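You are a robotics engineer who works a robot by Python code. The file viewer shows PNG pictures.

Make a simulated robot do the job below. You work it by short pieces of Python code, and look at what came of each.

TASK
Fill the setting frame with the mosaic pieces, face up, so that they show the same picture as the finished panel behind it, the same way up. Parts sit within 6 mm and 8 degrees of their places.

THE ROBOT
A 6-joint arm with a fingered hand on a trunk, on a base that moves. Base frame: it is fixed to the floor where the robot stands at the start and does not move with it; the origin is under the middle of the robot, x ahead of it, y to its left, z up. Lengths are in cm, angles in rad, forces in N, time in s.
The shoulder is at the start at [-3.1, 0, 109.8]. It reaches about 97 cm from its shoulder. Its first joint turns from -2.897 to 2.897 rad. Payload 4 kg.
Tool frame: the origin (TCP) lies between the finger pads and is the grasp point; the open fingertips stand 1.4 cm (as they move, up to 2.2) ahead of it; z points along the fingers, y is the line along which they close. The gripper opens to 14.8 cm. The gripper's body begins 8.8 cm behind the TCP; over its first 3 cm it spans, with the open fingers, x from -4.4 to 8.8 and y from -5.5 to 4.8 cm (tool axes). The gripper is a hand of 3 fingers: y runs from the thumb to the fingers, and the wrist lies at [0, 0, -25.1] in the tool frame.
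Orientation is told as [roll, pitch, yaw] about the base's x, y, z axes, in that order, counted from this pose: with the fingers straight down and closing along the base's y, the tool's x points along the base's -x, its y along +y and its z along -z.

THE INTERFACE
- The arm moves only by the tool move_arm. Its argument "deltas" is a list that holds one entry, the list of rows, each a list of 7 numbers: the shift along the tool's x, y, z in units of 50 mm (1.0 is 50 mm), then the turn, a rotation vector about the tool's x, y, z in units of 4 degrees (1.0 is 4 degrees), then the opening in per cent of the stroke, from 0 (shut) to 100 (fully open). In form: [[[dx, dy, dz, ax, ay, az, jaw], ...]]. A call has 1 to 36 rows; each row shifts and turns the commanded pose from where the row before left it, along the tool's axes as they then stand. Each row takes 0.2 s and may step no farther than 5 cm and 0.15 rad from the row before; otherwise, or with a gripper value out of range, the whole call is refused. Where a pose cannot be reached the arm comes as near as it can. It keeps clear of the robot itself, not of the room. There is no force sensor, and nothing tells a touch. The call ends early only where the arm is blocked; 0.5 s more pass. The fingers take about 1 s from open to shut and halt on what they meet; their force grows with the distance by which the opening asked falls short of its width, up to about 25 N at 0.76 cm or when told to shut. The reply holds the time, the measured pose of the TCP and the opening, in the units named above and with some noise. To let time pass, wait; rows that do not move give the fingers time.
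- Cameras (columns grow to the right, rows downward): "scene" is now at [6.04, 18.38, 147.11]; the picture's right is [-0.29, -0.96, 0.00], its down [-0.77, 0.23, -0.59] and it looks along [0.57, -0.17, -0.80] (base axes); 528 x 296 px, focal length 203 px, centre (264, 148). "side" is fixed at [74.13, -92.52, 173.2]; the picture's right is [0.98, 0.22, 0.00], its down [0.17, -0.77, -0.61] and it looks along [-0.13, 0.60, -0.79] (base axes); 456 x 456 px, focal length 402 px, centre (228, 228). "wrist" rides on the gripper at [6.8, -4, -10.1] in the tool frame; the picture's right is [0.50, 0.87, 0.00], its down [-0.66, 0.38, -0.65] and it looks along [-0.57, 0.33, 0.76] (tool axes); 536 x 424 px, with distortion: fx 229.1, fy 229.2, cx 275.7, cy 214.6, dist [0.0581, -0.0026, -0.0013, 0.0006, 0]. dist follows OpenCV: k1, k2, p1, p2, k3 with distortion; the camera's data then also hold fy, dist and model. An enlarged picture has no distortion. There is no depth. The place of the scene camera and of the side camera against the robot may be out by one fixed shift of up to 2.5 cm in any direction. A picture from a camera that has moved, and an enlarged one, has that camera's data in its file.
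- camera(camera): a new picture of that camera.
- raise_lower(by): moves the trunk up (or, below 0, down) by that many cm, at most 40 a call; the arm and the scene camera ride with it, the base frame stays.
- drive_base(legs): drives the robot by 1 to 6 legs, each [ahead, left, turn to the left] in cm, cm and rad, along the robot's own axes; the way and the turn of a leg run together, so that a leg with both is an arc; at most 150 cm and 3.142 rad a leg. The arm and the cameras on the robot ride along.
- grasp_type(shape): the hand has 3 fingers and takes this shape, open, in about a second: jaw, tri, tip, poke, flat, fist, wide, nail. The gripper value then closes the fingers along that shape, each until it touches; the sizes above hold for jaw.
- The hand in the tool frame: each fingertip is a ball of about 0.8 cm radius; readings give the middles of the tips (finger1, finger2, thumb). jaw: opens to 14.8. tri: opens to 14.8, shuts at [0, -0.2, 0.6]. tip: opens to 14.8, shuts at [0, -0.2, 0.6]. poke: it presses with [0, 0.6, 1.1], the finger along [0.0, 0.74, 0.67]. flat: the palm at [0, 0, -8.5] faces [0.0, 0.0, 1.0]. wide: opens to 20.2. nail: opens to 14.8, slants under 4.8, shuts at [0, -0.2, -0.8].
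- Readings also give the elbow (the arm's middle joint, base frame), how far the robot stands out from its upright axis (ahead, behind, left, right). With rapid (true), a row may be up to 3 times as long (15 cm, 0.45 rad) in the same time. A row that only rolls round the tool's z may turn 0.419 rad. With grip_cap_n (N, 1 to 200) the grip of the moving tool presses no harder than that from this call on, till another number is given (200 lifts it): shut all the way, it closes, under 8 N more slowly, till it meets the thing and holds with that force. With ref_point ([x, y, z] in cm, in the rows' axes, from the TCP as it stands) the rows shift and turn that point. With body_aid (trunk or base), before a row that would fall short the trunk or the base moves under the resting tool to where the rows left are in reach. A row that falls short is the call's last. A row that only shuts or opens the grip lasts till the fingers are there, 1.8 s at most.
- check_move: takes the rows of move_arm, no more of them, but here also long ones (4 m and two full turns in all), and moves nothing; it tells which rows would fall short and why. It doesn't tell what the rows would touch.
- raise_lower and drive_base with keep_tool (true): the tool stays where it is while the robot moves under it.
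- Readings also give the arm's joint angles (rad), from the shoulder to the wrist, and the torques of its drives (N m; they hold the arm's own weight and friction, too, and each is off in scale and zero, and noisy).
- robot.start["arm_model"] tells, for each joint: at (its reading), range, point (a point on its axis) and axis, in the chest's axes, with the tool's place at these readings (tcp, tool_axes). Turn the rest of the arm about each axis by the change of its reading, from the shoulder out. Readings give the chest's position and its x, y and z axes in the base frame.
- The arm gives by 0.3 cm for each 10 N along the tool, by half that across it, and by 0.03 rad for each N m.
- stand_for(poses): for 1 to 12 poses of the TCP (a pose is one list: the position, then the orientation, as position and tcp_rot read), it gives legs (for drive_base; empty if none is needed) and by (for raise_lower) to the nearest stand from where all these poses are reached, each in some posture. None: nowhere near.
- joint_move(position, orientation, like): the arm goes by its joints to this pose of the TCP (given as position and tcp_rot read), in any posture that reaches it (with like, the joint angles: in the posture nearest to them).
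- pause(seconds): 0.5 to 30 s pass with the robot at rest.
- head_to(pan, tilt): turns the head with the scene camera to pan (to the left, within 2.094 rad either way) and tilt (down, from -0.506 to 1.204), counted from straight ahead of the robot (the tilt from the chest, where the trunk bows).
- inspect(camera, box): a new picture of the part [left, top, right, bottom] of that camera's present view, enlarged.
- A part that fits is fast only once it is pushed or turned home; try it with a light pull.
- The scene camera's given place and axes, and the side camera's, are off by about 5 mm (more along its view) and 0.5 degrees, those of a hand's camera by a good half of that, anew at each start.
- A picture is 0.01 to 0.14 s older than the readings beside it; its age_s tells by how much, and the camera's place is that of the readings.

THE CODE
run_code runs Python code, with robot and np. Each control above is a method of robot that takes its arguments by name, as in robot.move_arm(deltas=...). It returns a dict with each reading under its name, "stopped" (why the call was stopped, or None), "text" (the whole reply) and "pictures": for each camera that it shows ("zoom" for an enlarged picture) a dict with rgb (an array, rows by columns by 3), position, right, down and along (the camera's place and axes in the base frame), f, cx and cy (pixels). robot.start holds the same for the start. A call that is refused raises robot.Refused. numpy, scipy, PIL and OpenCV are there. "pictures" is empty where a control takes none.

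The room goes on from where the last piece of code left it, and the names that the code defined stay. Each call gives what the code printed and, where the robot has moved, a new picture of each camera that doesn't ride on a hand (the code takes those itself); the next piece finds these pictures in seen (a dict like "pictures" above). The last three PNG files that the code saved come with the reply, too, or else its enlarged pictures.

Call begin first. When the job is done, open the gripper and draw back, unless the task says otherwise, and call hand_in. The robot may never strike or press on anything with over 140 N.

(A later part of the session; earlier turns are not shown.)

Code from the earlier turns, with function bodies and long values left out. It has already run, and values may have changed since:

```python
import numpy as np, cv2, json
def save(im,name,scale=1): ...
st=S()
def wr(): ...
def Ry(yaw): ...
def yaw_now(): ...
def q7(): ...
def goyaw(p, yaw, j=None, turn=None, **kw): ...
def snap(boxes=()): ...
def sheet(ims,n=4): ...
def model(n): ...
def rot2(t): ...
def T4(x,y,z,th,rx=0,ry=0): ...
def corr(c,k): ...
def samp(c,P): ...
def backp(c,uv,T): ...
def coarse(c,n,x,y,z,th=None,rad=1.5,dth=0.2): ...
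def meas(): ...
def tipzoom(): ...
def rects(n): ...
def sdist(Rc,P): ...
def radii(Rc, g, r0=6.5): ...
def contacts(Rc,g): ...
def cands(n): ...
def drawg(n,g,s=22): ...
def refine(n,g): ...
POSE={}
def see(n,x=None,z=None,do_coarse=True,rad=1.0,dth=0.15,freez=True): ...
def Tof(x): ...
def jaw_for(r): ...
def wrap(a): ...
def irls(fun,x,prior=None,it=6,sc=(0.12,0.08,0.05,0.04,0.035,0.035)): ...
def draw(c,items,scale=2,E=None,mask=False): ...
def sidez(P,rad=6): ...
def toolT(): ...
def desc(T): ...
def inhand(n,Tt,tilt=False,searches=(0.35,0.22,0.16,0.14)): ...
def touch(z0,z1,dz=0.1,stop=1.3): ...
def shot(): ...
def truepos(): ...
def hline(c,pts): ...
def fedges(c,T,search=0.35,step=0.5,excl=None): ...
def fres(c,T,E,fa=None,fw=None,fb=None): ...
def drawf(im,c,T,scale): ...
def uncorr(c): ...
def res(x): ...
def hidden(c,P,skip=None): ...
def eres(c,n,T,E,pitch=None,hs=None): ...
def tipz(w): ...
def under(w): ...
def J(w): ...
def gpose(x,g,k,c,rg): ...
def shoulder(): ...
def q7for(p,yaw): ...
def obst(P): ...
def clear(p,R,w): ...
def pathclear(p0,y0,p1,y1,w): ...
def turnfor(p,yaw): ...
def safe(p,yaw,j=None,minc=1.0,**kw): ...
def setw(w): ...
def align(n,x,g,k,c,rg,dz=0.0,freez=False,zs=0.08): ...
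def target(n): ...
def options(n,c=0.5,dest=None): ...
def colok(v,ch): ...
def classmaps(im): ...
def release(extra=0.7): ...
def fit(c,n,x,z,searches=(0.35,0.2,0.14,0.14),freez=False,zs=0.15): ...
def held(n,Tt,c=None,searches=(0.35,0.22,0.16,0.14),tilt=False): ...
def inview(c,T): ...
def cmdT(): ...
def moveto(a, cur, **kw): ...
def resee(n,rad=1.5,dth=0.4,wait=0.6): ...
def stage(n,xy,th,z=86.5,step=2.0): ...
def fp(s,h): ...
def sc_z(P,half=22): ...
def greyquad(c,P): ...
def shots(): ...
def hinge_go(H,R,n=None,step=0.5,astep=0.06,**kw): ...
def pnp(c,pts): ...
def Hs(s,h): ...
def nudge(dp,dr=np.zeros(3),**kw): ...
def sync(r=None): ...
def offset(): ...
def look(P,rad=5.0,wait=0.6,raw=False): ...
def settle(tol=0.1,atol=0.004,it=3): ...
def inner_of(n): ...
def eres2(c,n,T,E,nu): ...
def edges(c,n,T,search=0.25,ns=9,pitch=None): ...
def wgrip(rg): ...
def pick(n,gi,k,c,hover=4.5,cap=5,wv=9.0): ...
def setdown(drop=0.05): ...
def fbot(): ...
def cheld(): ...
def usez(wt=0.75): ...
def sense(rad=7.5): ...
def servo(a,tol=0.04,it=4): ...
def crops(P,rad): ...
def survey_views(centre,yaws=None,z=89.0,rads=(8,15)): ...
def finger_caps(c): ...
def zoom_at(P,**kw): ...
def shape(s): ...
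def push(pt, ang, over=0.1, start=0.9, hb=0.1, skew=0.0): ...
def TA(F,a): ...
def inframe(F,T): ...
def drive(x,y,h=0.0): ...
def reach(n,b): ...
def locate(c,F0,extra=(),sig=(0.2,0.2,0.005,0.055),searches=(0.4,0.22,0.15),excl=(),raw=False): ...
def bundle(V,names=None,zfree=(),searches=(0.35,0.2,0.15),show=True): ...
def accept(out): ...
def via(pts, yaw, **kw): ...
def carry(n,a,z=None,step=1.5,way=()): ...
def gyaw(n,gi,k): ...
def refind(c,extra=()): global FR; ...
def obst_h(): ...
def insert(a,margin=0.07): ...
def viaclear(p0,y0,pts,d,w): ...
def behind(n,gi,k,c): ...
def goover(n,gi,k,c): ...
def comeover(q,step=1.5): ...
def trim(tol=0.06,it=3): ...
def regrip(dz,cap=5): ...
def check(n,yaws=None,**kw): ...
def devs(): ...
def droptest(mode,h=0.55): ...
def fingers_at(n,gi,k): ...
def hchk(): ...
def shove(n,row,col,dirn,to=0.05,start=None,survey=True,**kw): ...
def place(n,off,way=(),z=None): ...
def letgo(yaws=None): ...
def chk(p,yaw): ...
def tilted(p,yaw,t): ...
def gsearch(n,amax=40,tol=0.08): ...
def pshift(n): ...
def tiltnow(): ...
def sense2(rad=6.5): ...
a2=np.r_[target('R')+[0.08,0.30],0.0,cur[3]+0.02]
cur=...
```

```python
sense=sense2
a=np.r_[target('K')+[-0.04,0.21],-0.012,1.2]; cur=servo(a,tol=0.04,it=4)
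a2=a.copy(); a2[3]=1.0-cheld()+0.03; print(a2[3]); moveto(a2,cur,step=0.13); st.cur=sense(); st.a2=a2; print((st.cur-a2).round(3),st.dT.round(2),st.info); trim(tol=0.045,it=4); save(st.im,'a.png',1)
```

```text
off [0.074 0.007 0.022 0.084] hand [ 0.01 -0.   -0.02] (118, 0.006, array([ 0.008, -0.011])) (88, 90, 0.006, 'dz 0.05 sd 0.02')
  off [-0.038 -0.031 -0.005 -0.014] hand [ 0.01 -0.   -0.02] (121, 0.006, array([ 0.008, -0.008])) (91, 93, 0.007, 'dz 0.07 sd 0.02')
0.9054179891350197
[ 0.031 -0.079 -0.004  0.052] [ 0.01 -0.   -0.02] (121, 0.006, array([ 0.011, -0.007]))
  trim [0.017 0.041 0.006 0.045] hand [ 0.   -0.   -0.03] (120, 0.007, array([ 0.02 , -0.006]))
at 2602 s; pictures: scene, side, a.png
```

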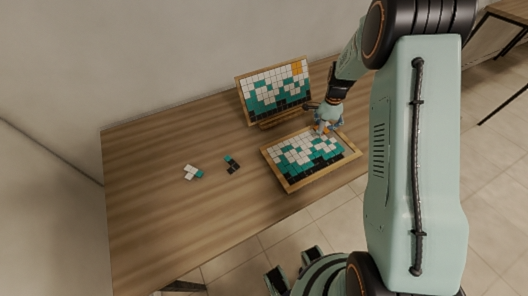

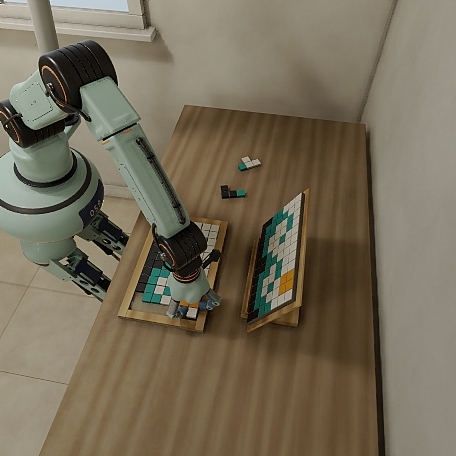

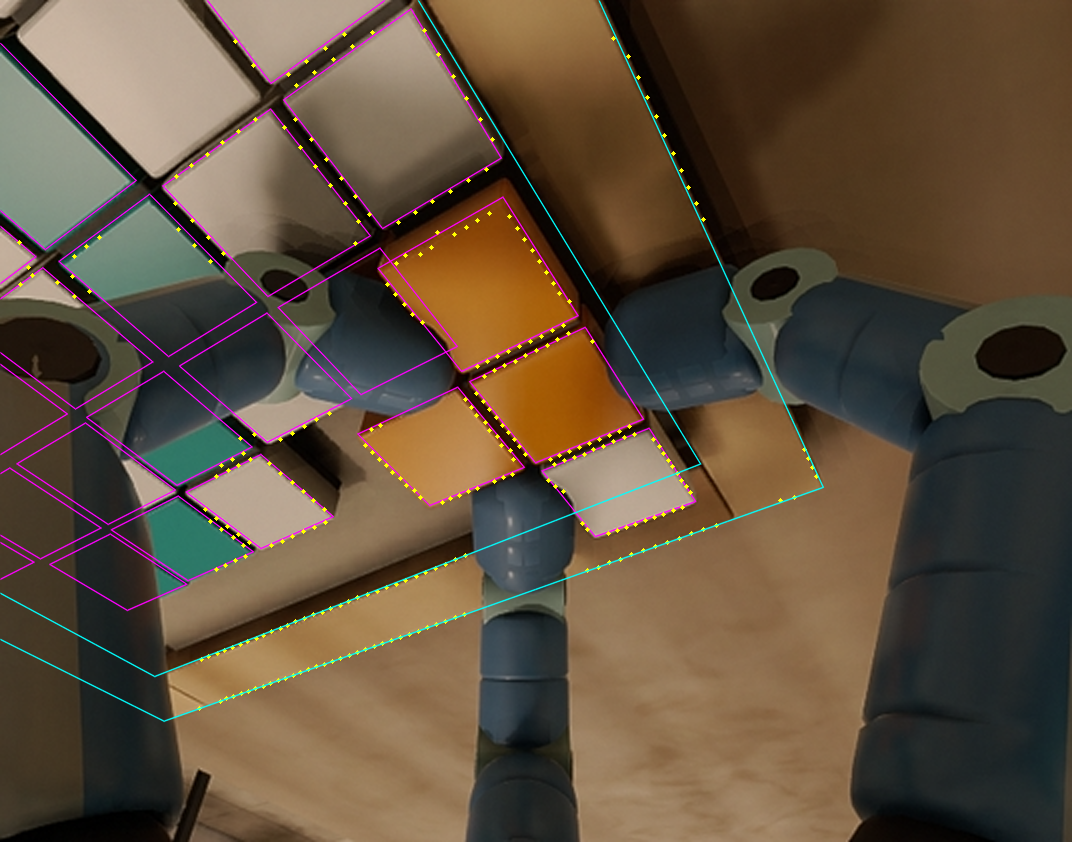

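```python
out=letgo(); save(st.rim,'a.png',1.5)
```

```text
after opening: shift [0.04 0.05] -0.01 124 0.01 frame [ 0.01  0.01 -0.    0.01] tool y [ 0.49 -0.87]
   E dev [-0.01  0.19] 0.018 moved [-0.02 -0.05] cell heights [-0. -0.  0.  0.] sd [0.02 0.03 0.  ] 70
   K dev [-0.    0.32] -0.014 moved [0.02 0.06] cell heights [-0.06 -0.03 -0.01 -0.02] sd [0.01 0.01 0.01] 382
{'T': (-0.03, 0.01, 0.0), 'J': (-0.02, 0.08, -0.01), 'F': (-0.11, 0.01, 0.02), 'E': (-0.01, 0.19, 0.02), 'I': (0.09, 0.11, 0.01), 'G': (0.13, 0.18, 0.02), 'H': (0.08, 0.13, 0.01), 'B': (0.11, 0.08, 0.02), 'Q': (0.02, 0.14, 0.0), 'M': (0.09, 0.19, 0.02), 'D': (0.05, 0.15, 0.0), 'C': (0.01, 0.25, 0.02), 'O': (0.02, 0.25, 0.0), 'N': (0.03, 0.22, -0.01), 'S': (0.02, 0.31, 0.0), 'P': (-0.08, 0.33, -0.0), 'R': (0.01, 0.24, 0.0), 'K': (-0.0, 0.32, -0.01)}
at 2615 s; pictures: scene, side, a.png
```

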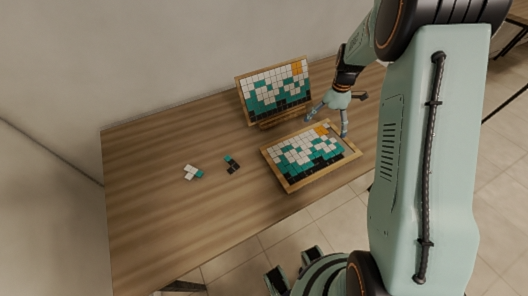

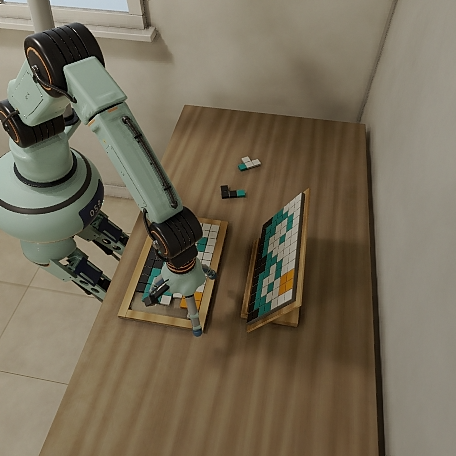

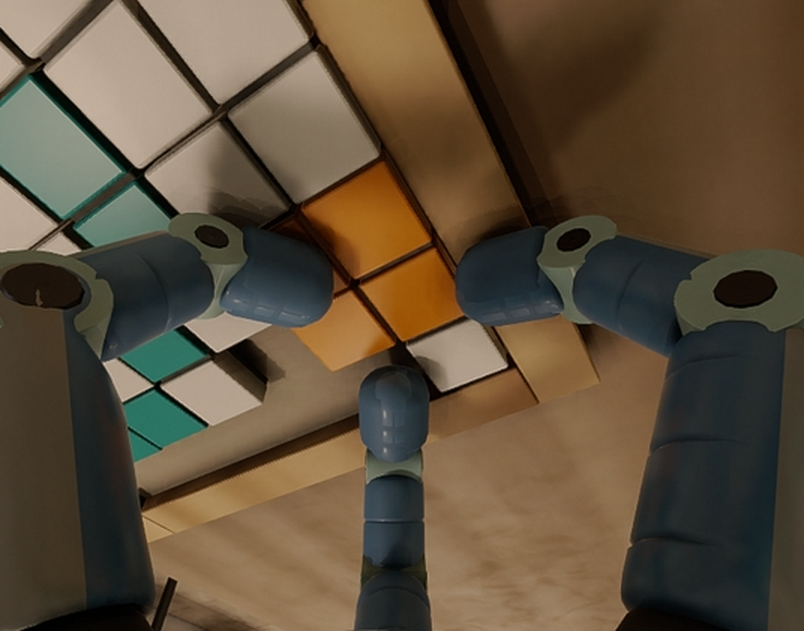

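```python
safe([52,-20,90],yaw_now(),J(9),step=3)
ims=pick('L',0,2,0.22); usez(); print(cheld()); tiltnow(); M_=pshift('L'); print(M_.T.round(2).tolist()); droptest(('open',0.7),h=0.85)
ims=pick('L',0,2,0.22); usez(); print(cheld()); tiltnow()
```

```text
L hover [59.96  1.68  0.63 83.04] 0.89 144 0.004
  z 82.98 open [-0.01  0.01 -0.79] shut [-0.13  0.  ] 3.11 lifted [-0.16  0.04] 3.09 (107, 0.005) free fit z -0.75 tilt [ 0.027 -0.008] c 0.25 [2.12 2.38 2.16]
0.27812095497528366
  tilt [ 0.029 -0.009] [-0.19  0.04 -0.75] (107, 0.005) 3.08
[[0.49, 0.87], [0.87, -0.49]]
('open', 0.7) shift [0.03 0.06] turn 0.013 (119, 0.007) freez [0.02 0.07 0.87]
L hover [59.93  1.82  0.62 83.06] 0.89 144 0.009
  z 82.95 open [ 0.02  0.03 -0.79] shut [-0.12  0.04] 3.09 lifted [-0.14  0.04] 3.05 (107, 0.005) free fit z -0.72 tilt [ 0.017 -0.013] c 0.29 [2.16 2.39 2.24]
0.3457934539539752
  tilt [ 0.019 -0.014] [-0.18  0.06 -0.71] (107, 0.005) 3.05
at 2650 s; pictures: scene, side, 3605_zoom.png, 3608_zoom.png, 3610_zoom.png
```

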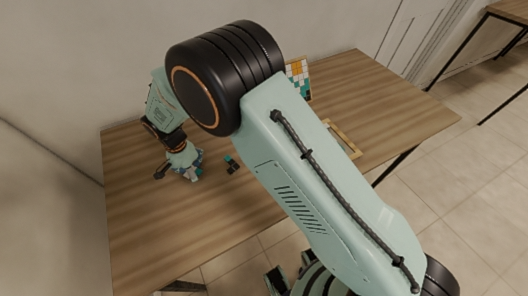

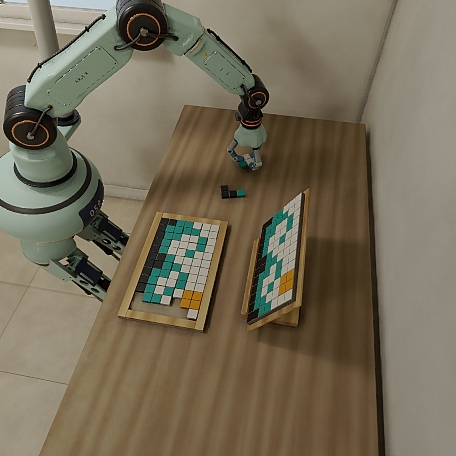

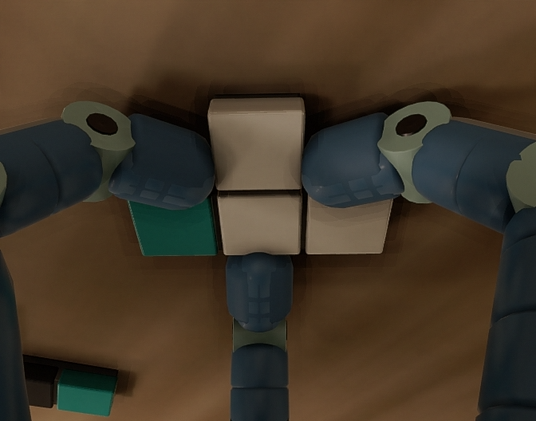

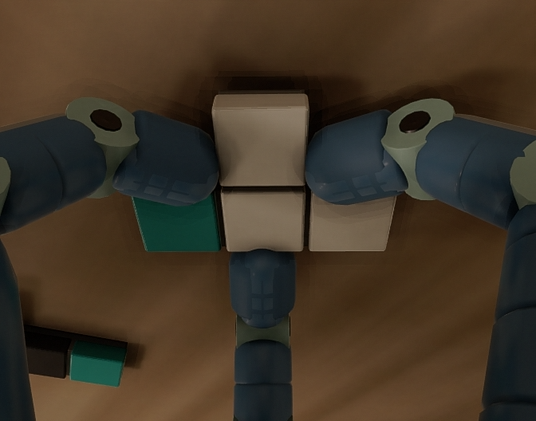

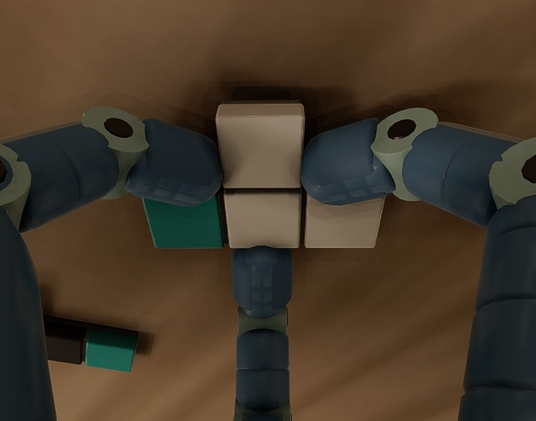

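```python
setdown(0.03); ims=pick('L',0,2,0.15); usez(); print(cheld()); tiltnow()
if 0.14<cheld()<0.29:
    z=st.p[2]+0.5; via([[52,-12,z]],yaw_now(),step=1.3); tiltnow()
    a=np.r_[target('L')+[-0.06,0.18],0,1.25]; carry('L',a,way=[(51,-24)]); st.Tt=tiltnow(); cur=servo(a,tol=0.04,it=5); save(st.im,'a.png',1)
```

```text
L hover [59.96  1.67  0.63 82.93] 0.88 144 0.005
  z 82.87 open [-0.01  0.01 -0.88] shut [-0.15  0.07] 3.06 lifted [-0.15  0.08] 3.02 (114, 0.006) free fit z -0.84 tilt [ 0.027 -0.008] c 0.18 [2.26 2.43 2.28]
0.20376628183730938
  tilt [ 0.026 -0.011] [-0.19  0.08 -0.83] (117, 0.006) 3.02
  tilt [ 0.023 -0.015] [-0.18  0.08 -0.84] (114, 0.005) 3.01
  carried [-0.02 -0.   -0.  ] (111, 0.009) 3.05
  tilt [ 0.026 -0.015] [-0.2   0.09 -0.83] (113, 0.009) 3.05
  off [-0.02   0.042  0.018  0.03 ] hand [ 0.   -0.01 -0.01] (111, 0.008, array([ 0.025, -0.013])) (51, 217, 0.011, 'dz -0.00 sd 0.01')
  off [-0.027  0.075  0.03  -0.007] hand [ 0.03 -0.04  0.01] (117, 0.008, array([ 0.027, -0.011])) (55, 215, 0.008, 'dz -0.03 sd 0.01')
  off [ 0.037 -0.056 -0.008  0.045] hand [-0.   -0.06  0.01] (117, 0.008, array([ 0.041, -0.018])) (56, 174, 0.01, 'dz -0.04 sd 0.01')
  off [-0.052 -0.043 -0.027  0.002] hand [-0.02 -0.03  0.04] (108, 0.007, array([ 0.023, -0.026])) (54, 212, 0.01, 'dz -0.02 sd 0.01')
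  off [ 0.086  0.03   0.013 -0.053] hand [ 0.   -0.05  0.  ] (117, 0.009, array([ 0.031, -0.021])) (52, 217, 0.01, 'dz 0.01 sd 0.01')
at 2689 s; pictures: scene, side, a.png
```

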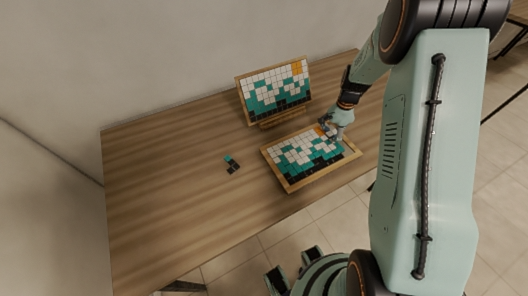

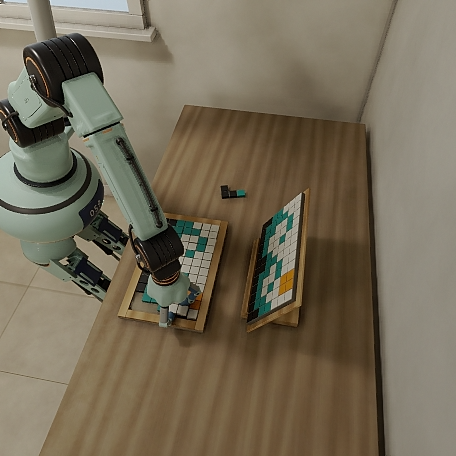

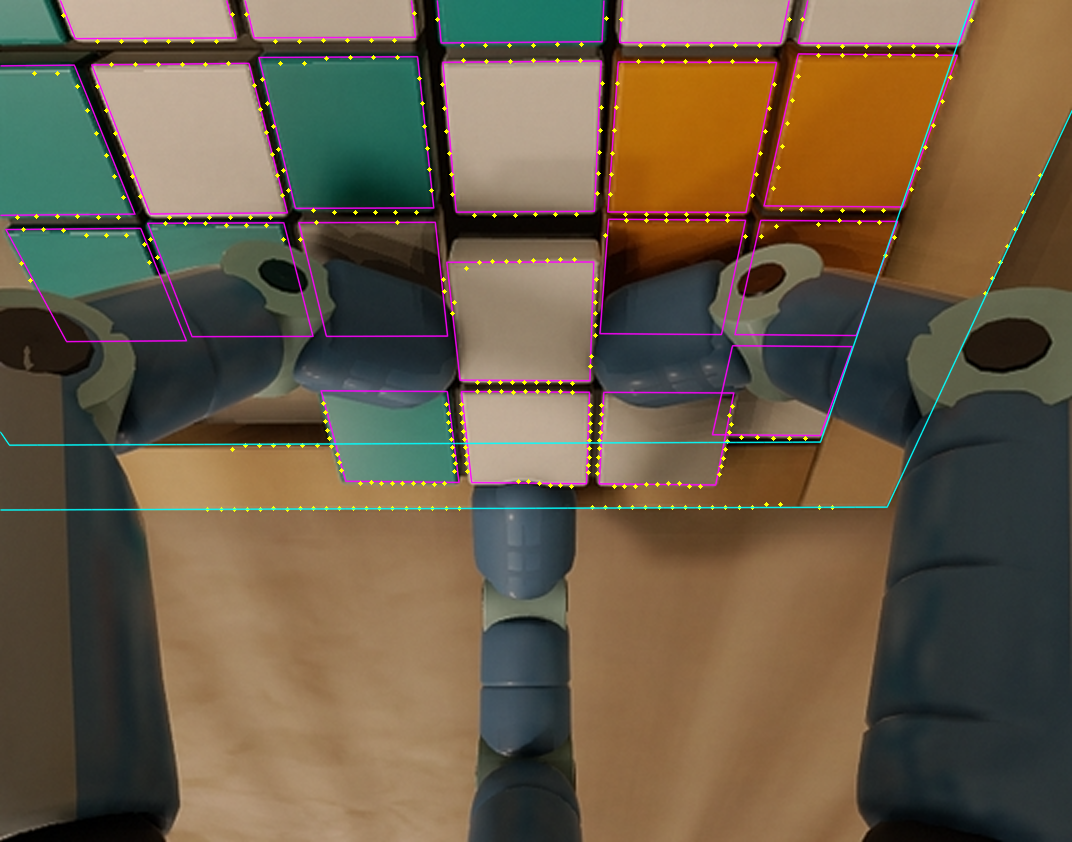

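```python
st.Tt=st.Tz.copy(); a2=a.copy(); a2[3]=1.0-cheld()+0.03; print(a2[3]); c_=cur.copy(); c_[2]*=0.5; moveto(a2,c_,step=0.13); st.cur=sense(); st.a2=a2; print((st.cur-a2).round(3),st.dT.round(2),st.info); trim(tol=0.055,it=3); save(st.im,'a.png',1)
```

```text
0.7983766026776932
[-0.033 -0.01   0.001  0.009] [ 0.   -0.   -0.01] (119, 0.01, array([ 0.037, -0.019]))
at 2690 s; pictures: scene, side, a.png
```

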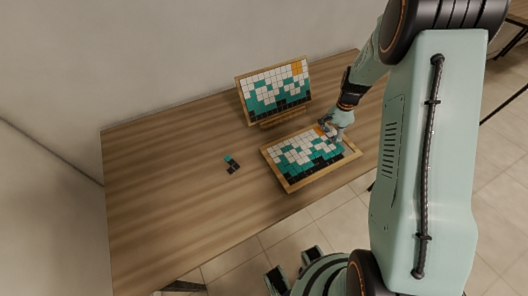

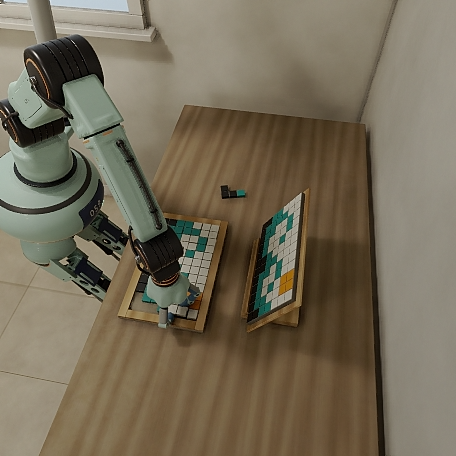

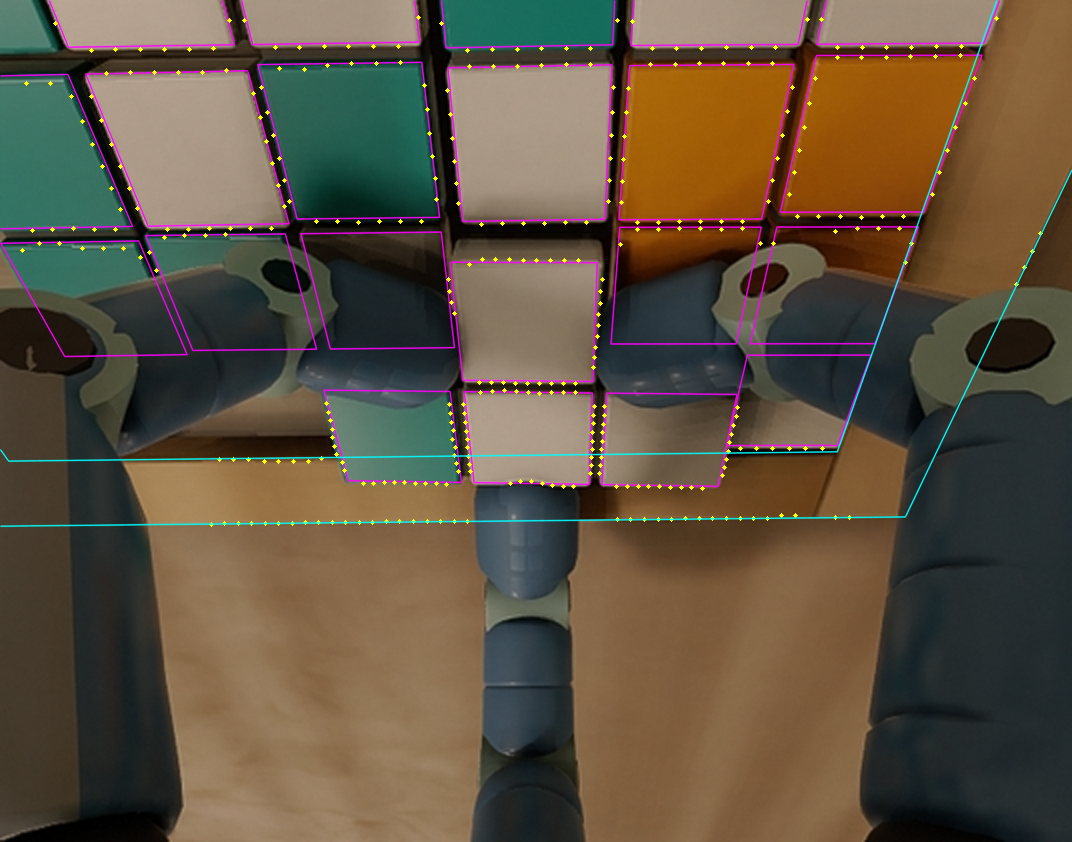

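```python
out=letgo(); save(st.rim,'a.png',1.5)
```

```text
after opening: shift [ 0.08 -0.03] -0.032 122 0.008 frame [ 0.01  0.02  0.   -0.  ] tool y [ 0.86 -0.51]
   J dev [0.01 0.  ] -0.005 moved [ 0.03 -0.08] cell heights [-0. -0. -0. -0. -0.] sd [0.02 0.03 0.  ] 111
   E dev [0.01 0.07] 0.015 moved [ 0.02 -0.11] cell heights [-0. -0. -0. -0.] sd [0.02 0.03 0.  ] 71
   I dev [0.09 0.2 ] 0.006 moved [-0.    0.08] cell heights [ 0. -0.  0.  0.] sd [0.01 0.01 0.  ] 171
   H dev [0.07 0.22] 0.006 moved [-0.01  0.09] cell heights [0. 0. 0. 0.] sd [0.01 0.01 0.  ] 185
   Q dev [0.03 0.21] 0.002 moved [0.   0.07] cell heights [ 0.  0. -0. -0.] sd [0.01 0.01 0.  ] 192
   M dev [0.09 0.24] 0.021 moved [-0.    0.05] cell heights [0. 0. 0. 0.] sd [0.01 0.02 0.  ] 87
   D dev [0.05 0.23] -0.0 moved [-0.    0.07] cell heights [ 0.  0. -0. -0.  0.] sd [0.01 0.01 0.  ] 240
   L dev [-0.01  0.18] -0.029 moved [0.08 0.01] cell heights [0.   0.   0.   0.02] sd [0.01 0.01 0.01] 384
{'T': (-0.03, 0.01, 0.0), 'J': (-0.02, 0.08, -0.01), 'F': (-0.11, 0.01, 0.02), 'E': (-0.01, 0.19, 0.02), 'I': (0.09, 0.2, 0.01), 'G': (0.11, 0.22, 0.03), 'H': (0.07, 0.22, 0.01), 'B': (0.11, 0.08, 0.02), 'Q': (0.03, 0.21, 0.0), 'M': (0.09, 0.24, 0.02), 'D': (0.05, 0.23, -0.0), 'C': (0.0, 0.27, 0.02), 'O': (0.02, 0.29, 0.0), 'N': (0.03, 0.25, -0.01), 'S': (0.02, 0.32, 0.01), 'P': (-0.08, 0.35, -0.0), 'R': (0.01, 0.29, -0.0), 'K': (-0.01, 0.33, -0.01), 'L': (-0.01, 0.18, -0.03)}
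at 2702 s; pictures: scene, side, a.png
```

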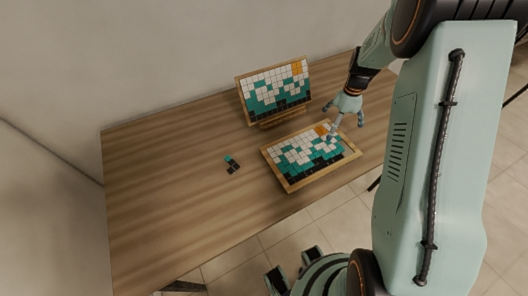

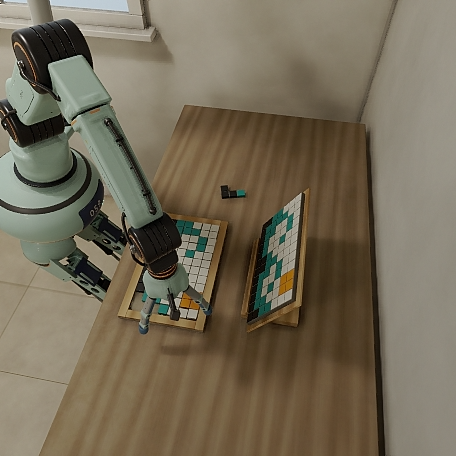

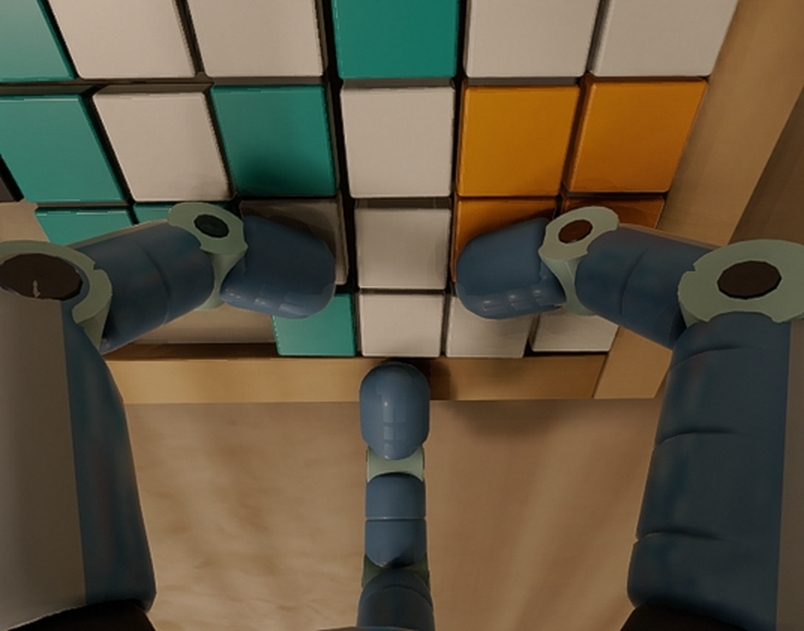

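```python
shove('L',3,11,'+x',0.1,start=0.6,hb=0.08,survey=False)
shove('R',5,10.05,'+x',0.08,start=0.5,hb=0.1,survey=False); shape('nail')
V=survey_views(np.array([-2,-11.0])); st.V=V; out=bundle(V,zfree='LR'); accept(out); devs()
```

```text
push: thumb 0.0 -> [0.0, 0.0, 0.55] dq [ 0.3 -0.4 -0.1] (88, 271, 0.011, 'dz 0.02 sd 0.01')
  push: thumb 0.0 -> [0.0, 0.0, 0.55] dq [ 0.1 -0.1  0.3] (83, 277, 0.016, 'dz -0.01 sd 0.01')
   T dev [0.   0.12] -0.001 moved [0.04 0.11] cell heights [-0. -0.  0.  0.] sd [0.02 0.02 0.  ] 66
   F dev [-0.12  0.15] 0.007 moved [-0.01  0.13] cell heights [0. 0. 0. 0.] sd [0.02 0.02 0.  ] 86
   E dev [0.   0.27] 0.005 moved [0.01 0.08] cell heights [-0. -0.  0.  0.] sd [0.01 0.02 0.  ] 158
   I dev [0.09 0.15] -0.001 moved [ 0.   -0.05] cell heights [-0. -0. -0. -0.] sd [0.02 0.03 0.  ] 85
   P dev [0.06 0.32] 0.021 moved [ 0.14 -0.04] cell heights [-0. -0. -0. -0. -0.] sd [0.01 0.01 0.  ] 475
   R dev [0.17 0.27] 0.018 moved [ 0.09 -0.01] cell heights [-0.02 -0.01 -0.01 -0.01] sd [0.01 0.01 0.01] 380
   L dev [0.15 0.14] -0.0 moved [ 0.05 -0.03] cell heights [ 0.01 -0.   -0.01  0.01] sd [0.01 0.01 0.01] 383
{'T': (0.0, 0.12, -0.0), 'J': (-0.02, 0.08, -0.01), 'F': (-0.12, 0.15, 0.01), 'E': (0.0, 0.27, 0.0), 'I': (0.09, 0.15, -0.0), 'G': (0.13, 0.2, 0.02), 'H': (0.08, 0.18, 0.01), 'B': (0.1, 0.09, 0.01), 'Q': (0.02, 0.16, 0.0), 'M': (0.09, 0.22, 0.02), 'D': (0.04, 0.18, 0.0), 'C': (0.01, 0.25, 0.02), 'O': (0.02, 0.26, 0.0), 'N': (0.04, 0.23, -0.01), 'S': (0.02, 0.31, -0.0), 'P': (0.06, 0.32, 0.02), 'R': (0.17, 0.27, 0.02), 'K': (0.04, 0.31, 0.0), 'L': (0.15, 0.14, -0.0)}
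at 2742 s; pictures: scene, side, 3732_zoom.png, 3736_zoom.png, 3737_zoom.png
```

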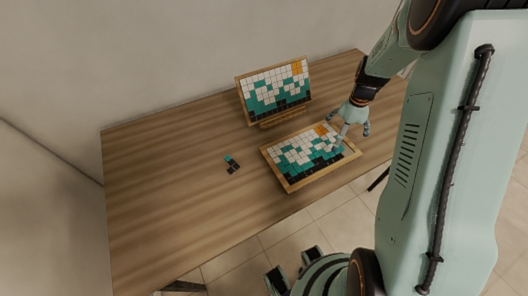

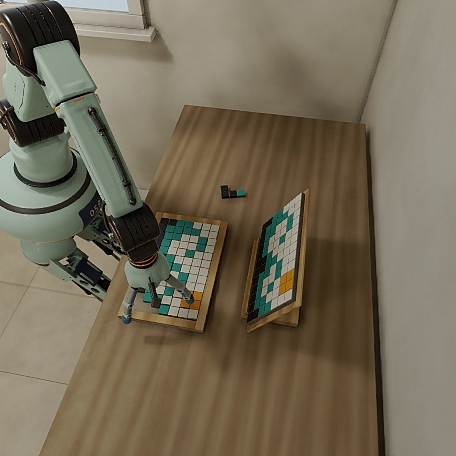

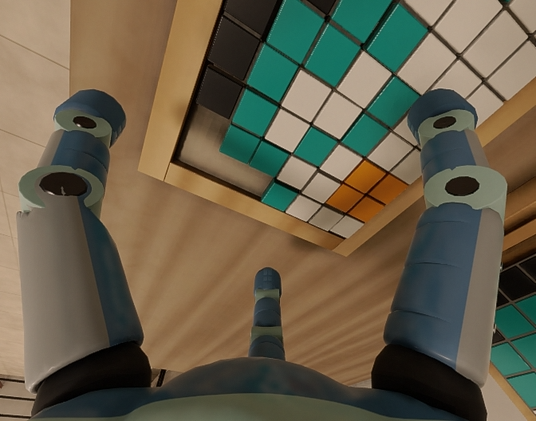

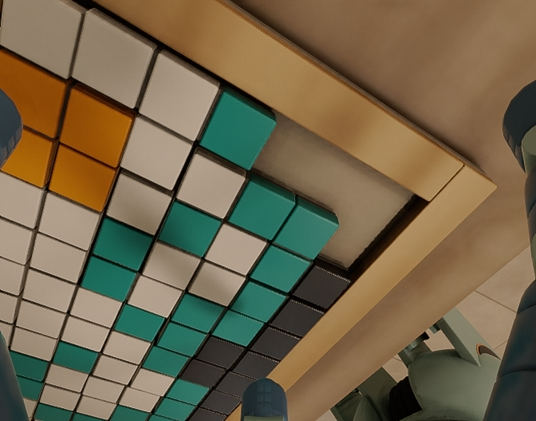

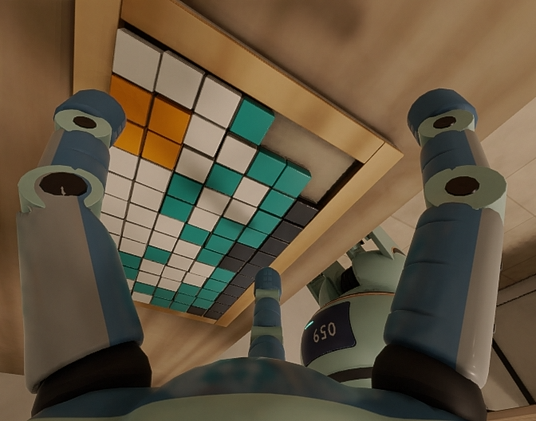

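```python
safe([52,-25,90],yaw_now(),J(9),step=3)
ims=pick('A',0,0,0.27); usez(); print(cheld()); tiltnow()
if 0.15<cheld()<0.38:
    a=np.r_[target('A')+[0.10,0.15],0,1.25]; carry('A',a,way=[(49,-24)]); st.Tt=tiltnow(); cur=servo(a,tol=0.05,it=4); save(np.clip((np.asarray(st.im)/255.)**0.65*255,0,255).astype(np.uint8),'a.png',1)
```

```text
A hover [ 57.02 -11.75   0.32  82.91] 0.9 144 0.019
  z 82.89 open [ 0.76 -1.22 -0.77] shut [ 0.72 -1.22] 2.83 lifted [ 0.79 -1.33] 2.81 (118, 0.014) free fit z -0.86 tilt [-0.026 -0.006] c 0.28 [2.12 2.13 2.26]
0.21702949022042084
  tilt [-0.024 -0.004] [ 0.86 -1.34 -0.89] (118, 0.015) 2.81
  carried [ 0.    0.01 -0.  ] (122, 0.029) 2.77
  tilt [-0.016 -0.   ] [ 0.93 -1.35 -0.96] (128, 0.014) 2.77
  off [-0.061 -0.069  0.032  0.015] hand [ 0.03  0.01 -0.02] (128, 0.013, array([-0.013, -0.006])) (51, 132, 0.007, 'dz 0.04 sd 0.01')
  off [-0.06   0.068 -0.014  0.036] hand [ 0.02 -0.   -0.07] (122, 0.01, array([-0.008, -0.017])) (53, 134, 0.008, 'dz 0.06 sd 0.01')
  off [ 0.029  0.034 -0.001  0.017] hand [ 0.02 -0.01 -0.07] (124, 0.011, array([-0.007, -0.017])) (51, 131, 0.008, 'dz 0.02 sd 0.01')
at 2778 s; pictures: scene, side, a.png
```

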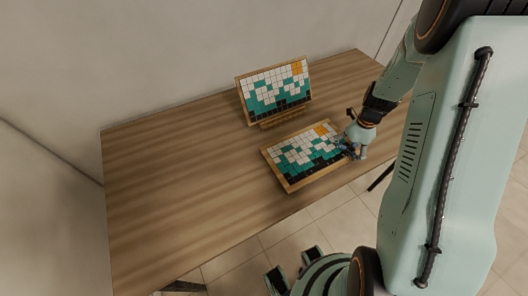

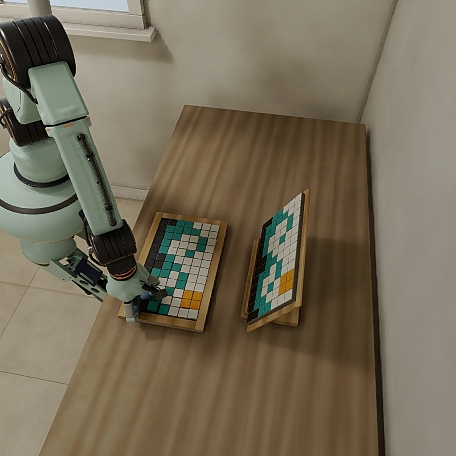

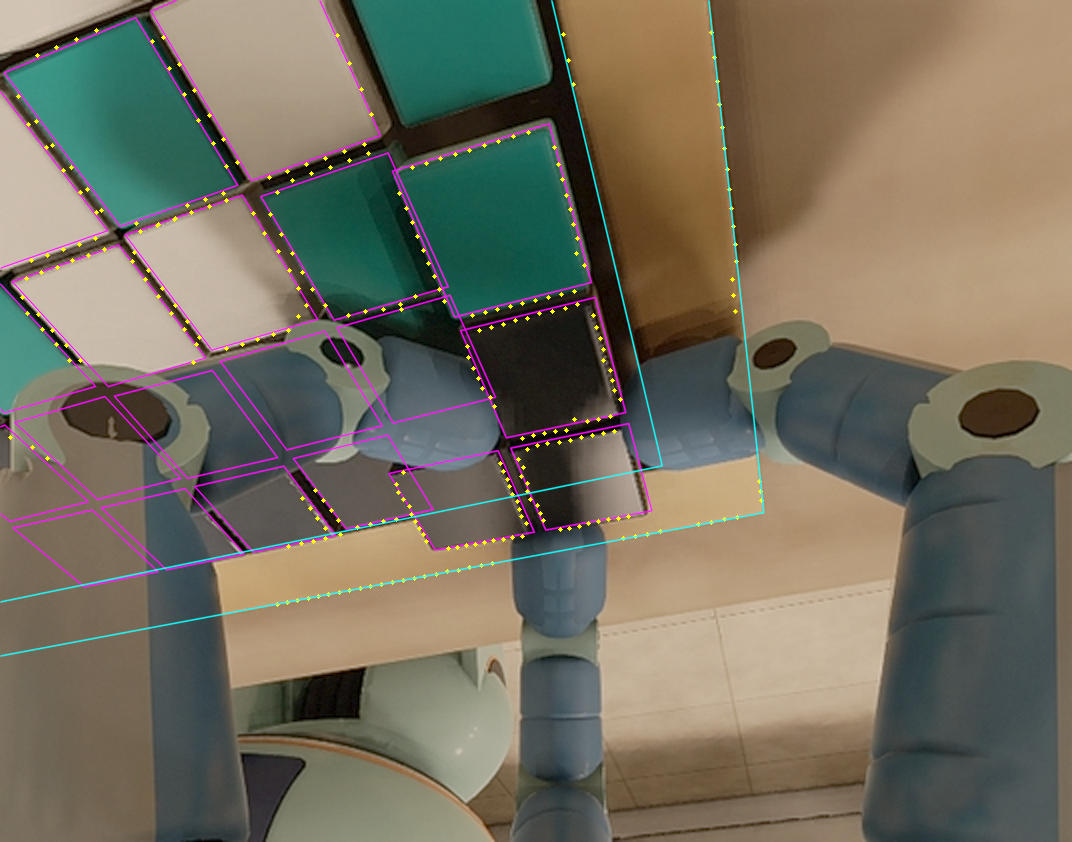

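```python
c=look((cmdT()@st.Tt)[:3,3],rad=6.5)
for zz in (-0.8,-0.9,-1.0):
    T_=st.Tz.copy(); T_[2,3]=zz; T1,Tw1=held('A',T_,c,searches=(0.25,0.18,0.14)); inf=st.info; F_=locate(c,st.F,[('A',Tw1)]); print(zz,inf,(inframe(F_,Tw1)-np.r_[target('A'),0,0]).round(3))
c=look((cmdT()@st.Tt)[:3,3],rad=4.5); save(np.clip((c['rgb']/255.)**0.55*255,0,255).astype(np.uint8),'a.png',2.2)
```

```text
-0.8 (118, 0.025) [ 0.025  0.313 -0.016  1.037]
-0.9 (124, 0.019) [ 0.037  0.246 -0.001  1.137]
-1.0 (124, 0.013) [ 0.116  0.21  -0.     1.237]
at 2779 s; pictures: scene, side, a.png
```

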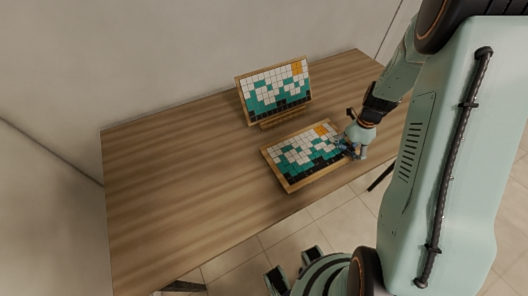

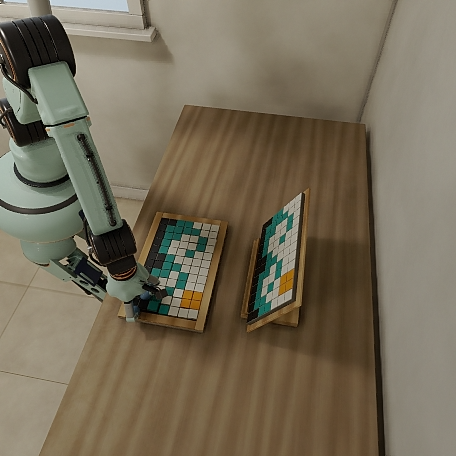

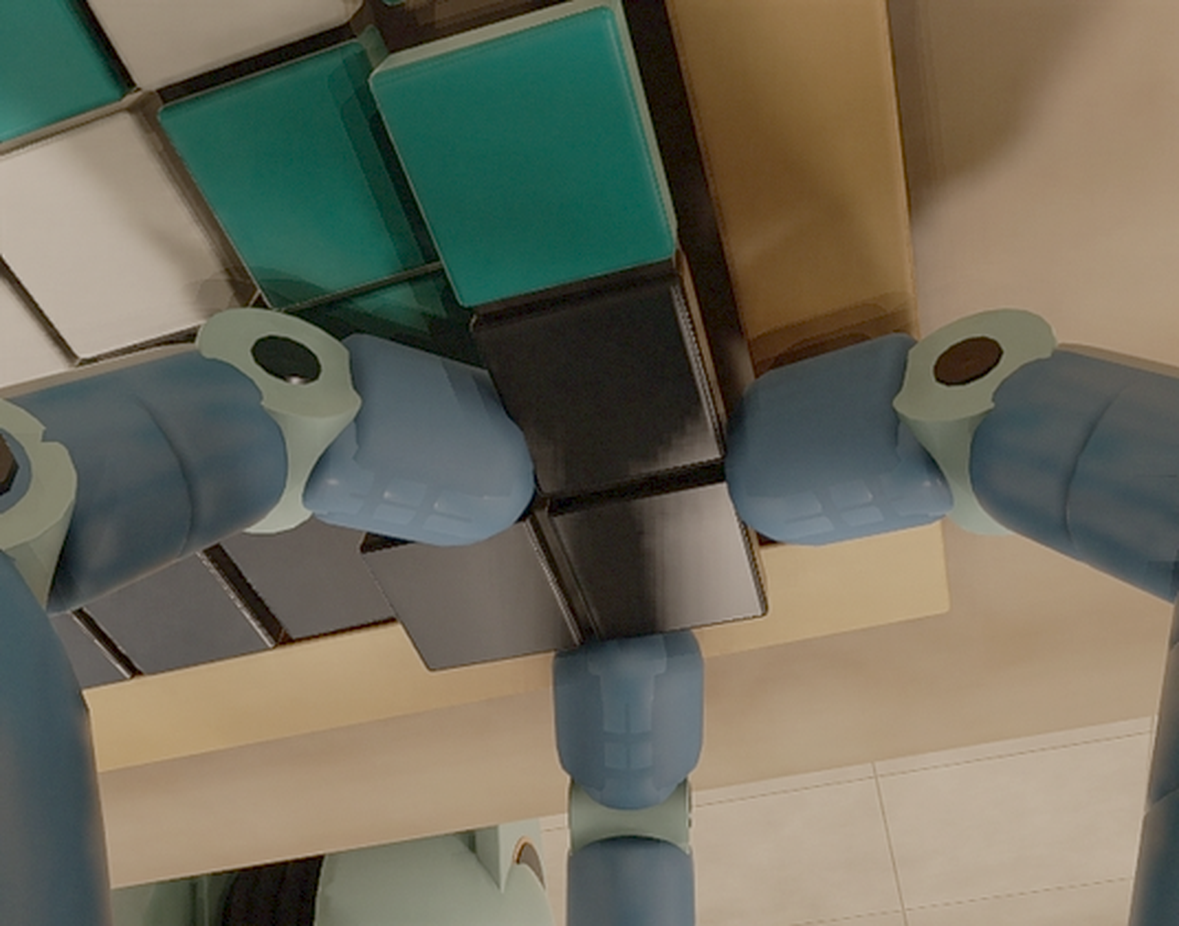

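```python
st.Tt=st.Tz.copy(); cur=sense(); a2=np.r_[target('A')+[0.14,0.12],0,1.0-cheld()+0.04]; print(cur.round(2),a2.round(2),cheld())
moveto(a2,cur,step=0.12); st.cur=sense(); st.a2=a2; print((st.cur-a2).round(3),st.dT.round(2),st.info); trim(tol=0.06,it=3)
save(np.clip((np.asarray(st.im)/255.)**0.65*255,0,255).astype(np.uint8),'a.png',1)
```

```text
[ -5.29 -12.4   -0.     1.24] [ -5.26 -12.48   0.     1.02] 0.023623626524502672
[-0.042  0.041  0.008  0.09 ] [0.   0.03 0.04] (128, 0.013, array([-0.012, -0.019]))
at 2781 s; pictures: scene, side, a.png
```

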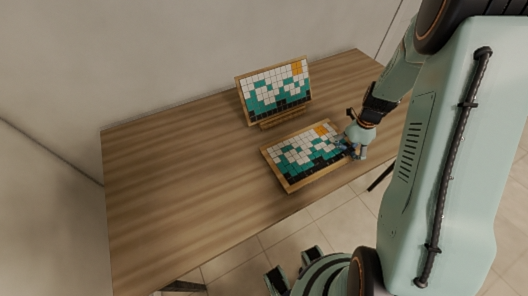

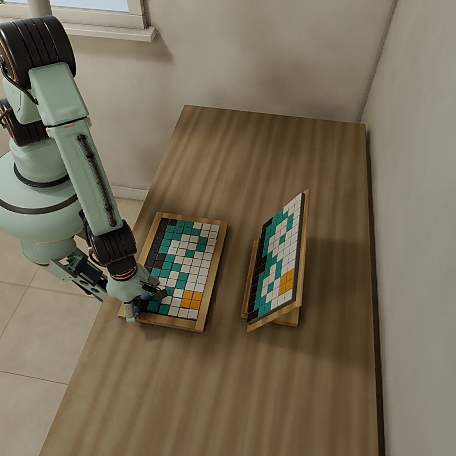

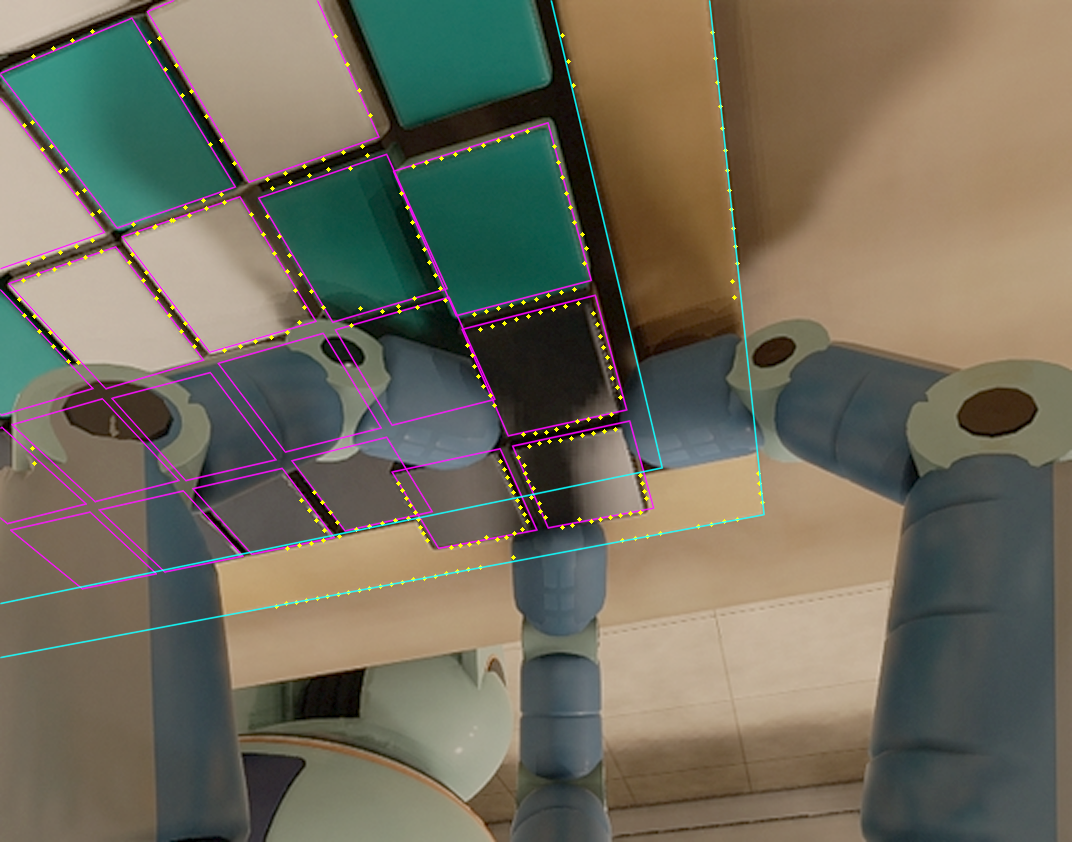

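```python
a3=st.a2.copy(); a3[3]=0.97; moveto(a3,st.cur,step=0.1); st.cur=sense(); st.a2=a3; print((st.cur-a3).round(3),st.dT.round(2),st.info); trim(tol=0.07,it=2)
out=letgo(); save(st.rim,'a.png',1.5)
```

```text
[ 0.15  -0.061  0.013  0.042] [ 0.01  0.05 -0.01] (129, 0.012, array([ 0.003, -0.012]))
  trim [ 0.091 -0.107  0.004  0.096] hand [ 0.05  0.04 -0.08] (127, 0.014, array([ 0.02, -0.01]))
  trim [ 0.    -0.    -0.008 -0.005] hand [-0.    0.08 -0.03] (128, 0.013, array([0.018, 0.004]))
  after opening: shift [-0.19  0.12] -0.005 127 0.014 frame [ 0.06 -0.04 -0.    0.01] tool y [-0.72 -0.69]
   M dev [0.08 0.16] 0.003 moved [-0.01 -0.06] cell heights [0. 0. 0. 0.] sd [0.02 0.04 0.  ] 73
   A dev [-0.05  0.23] -0.006 moved [-0.19  0.11] cell heights [-0.02 -0.06 -0.04 -0.02] sd [0.01 0.01 0.01] 357
   M dev [0.08 0.16] 0.003 moved [-0.01 -0.06] cell heights [0. 0. 0. 0.] sd [0.02 0.04 0.  ] 73
   A dev [-0.05  0.23] -0.006 moved [-0.  0.] cell heights [-0.02 -0.06 -0.04 -0.02] sd [0.01 0.01 0.01] 357
{'T': (0.0, 0.12, -0.0), 'J': (-0.02, 0.08, -0.01), 'F': (-0.12, 0.15, 0.01), 'E': (0.0, 0.27, 0.0), 'I': (0.09, 0.15, -0.0), 'G': (0.13, 0.2, 0.02), 'H': (0.08, 0.18, 0.01), 'B': (0.1, 0.09, 0.01), 'Q': (0.02, 0.16, 0.0), 'M': (0.09, 0.22, 0.02), 'D': (0.04, 0.15, 0.0), 'C': (0.02, 0.24, 0.02), 'O': (0.02, 0.22, 0.0), 'N': (0.05, 0.21, -0.01), 'S': (0.02, 0.28, 0.01), 'P': (0.07, 0.28, 0.02), 'R': (0.19, 0.25, 0.02), 'K': (0.06, 0.3, 0.01), 'L': (0.16, 0.13, 0.0), 'A': (-0.05, 0.23, -0.01)}
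at 2797 s; pictures: scene, side, a.png
```

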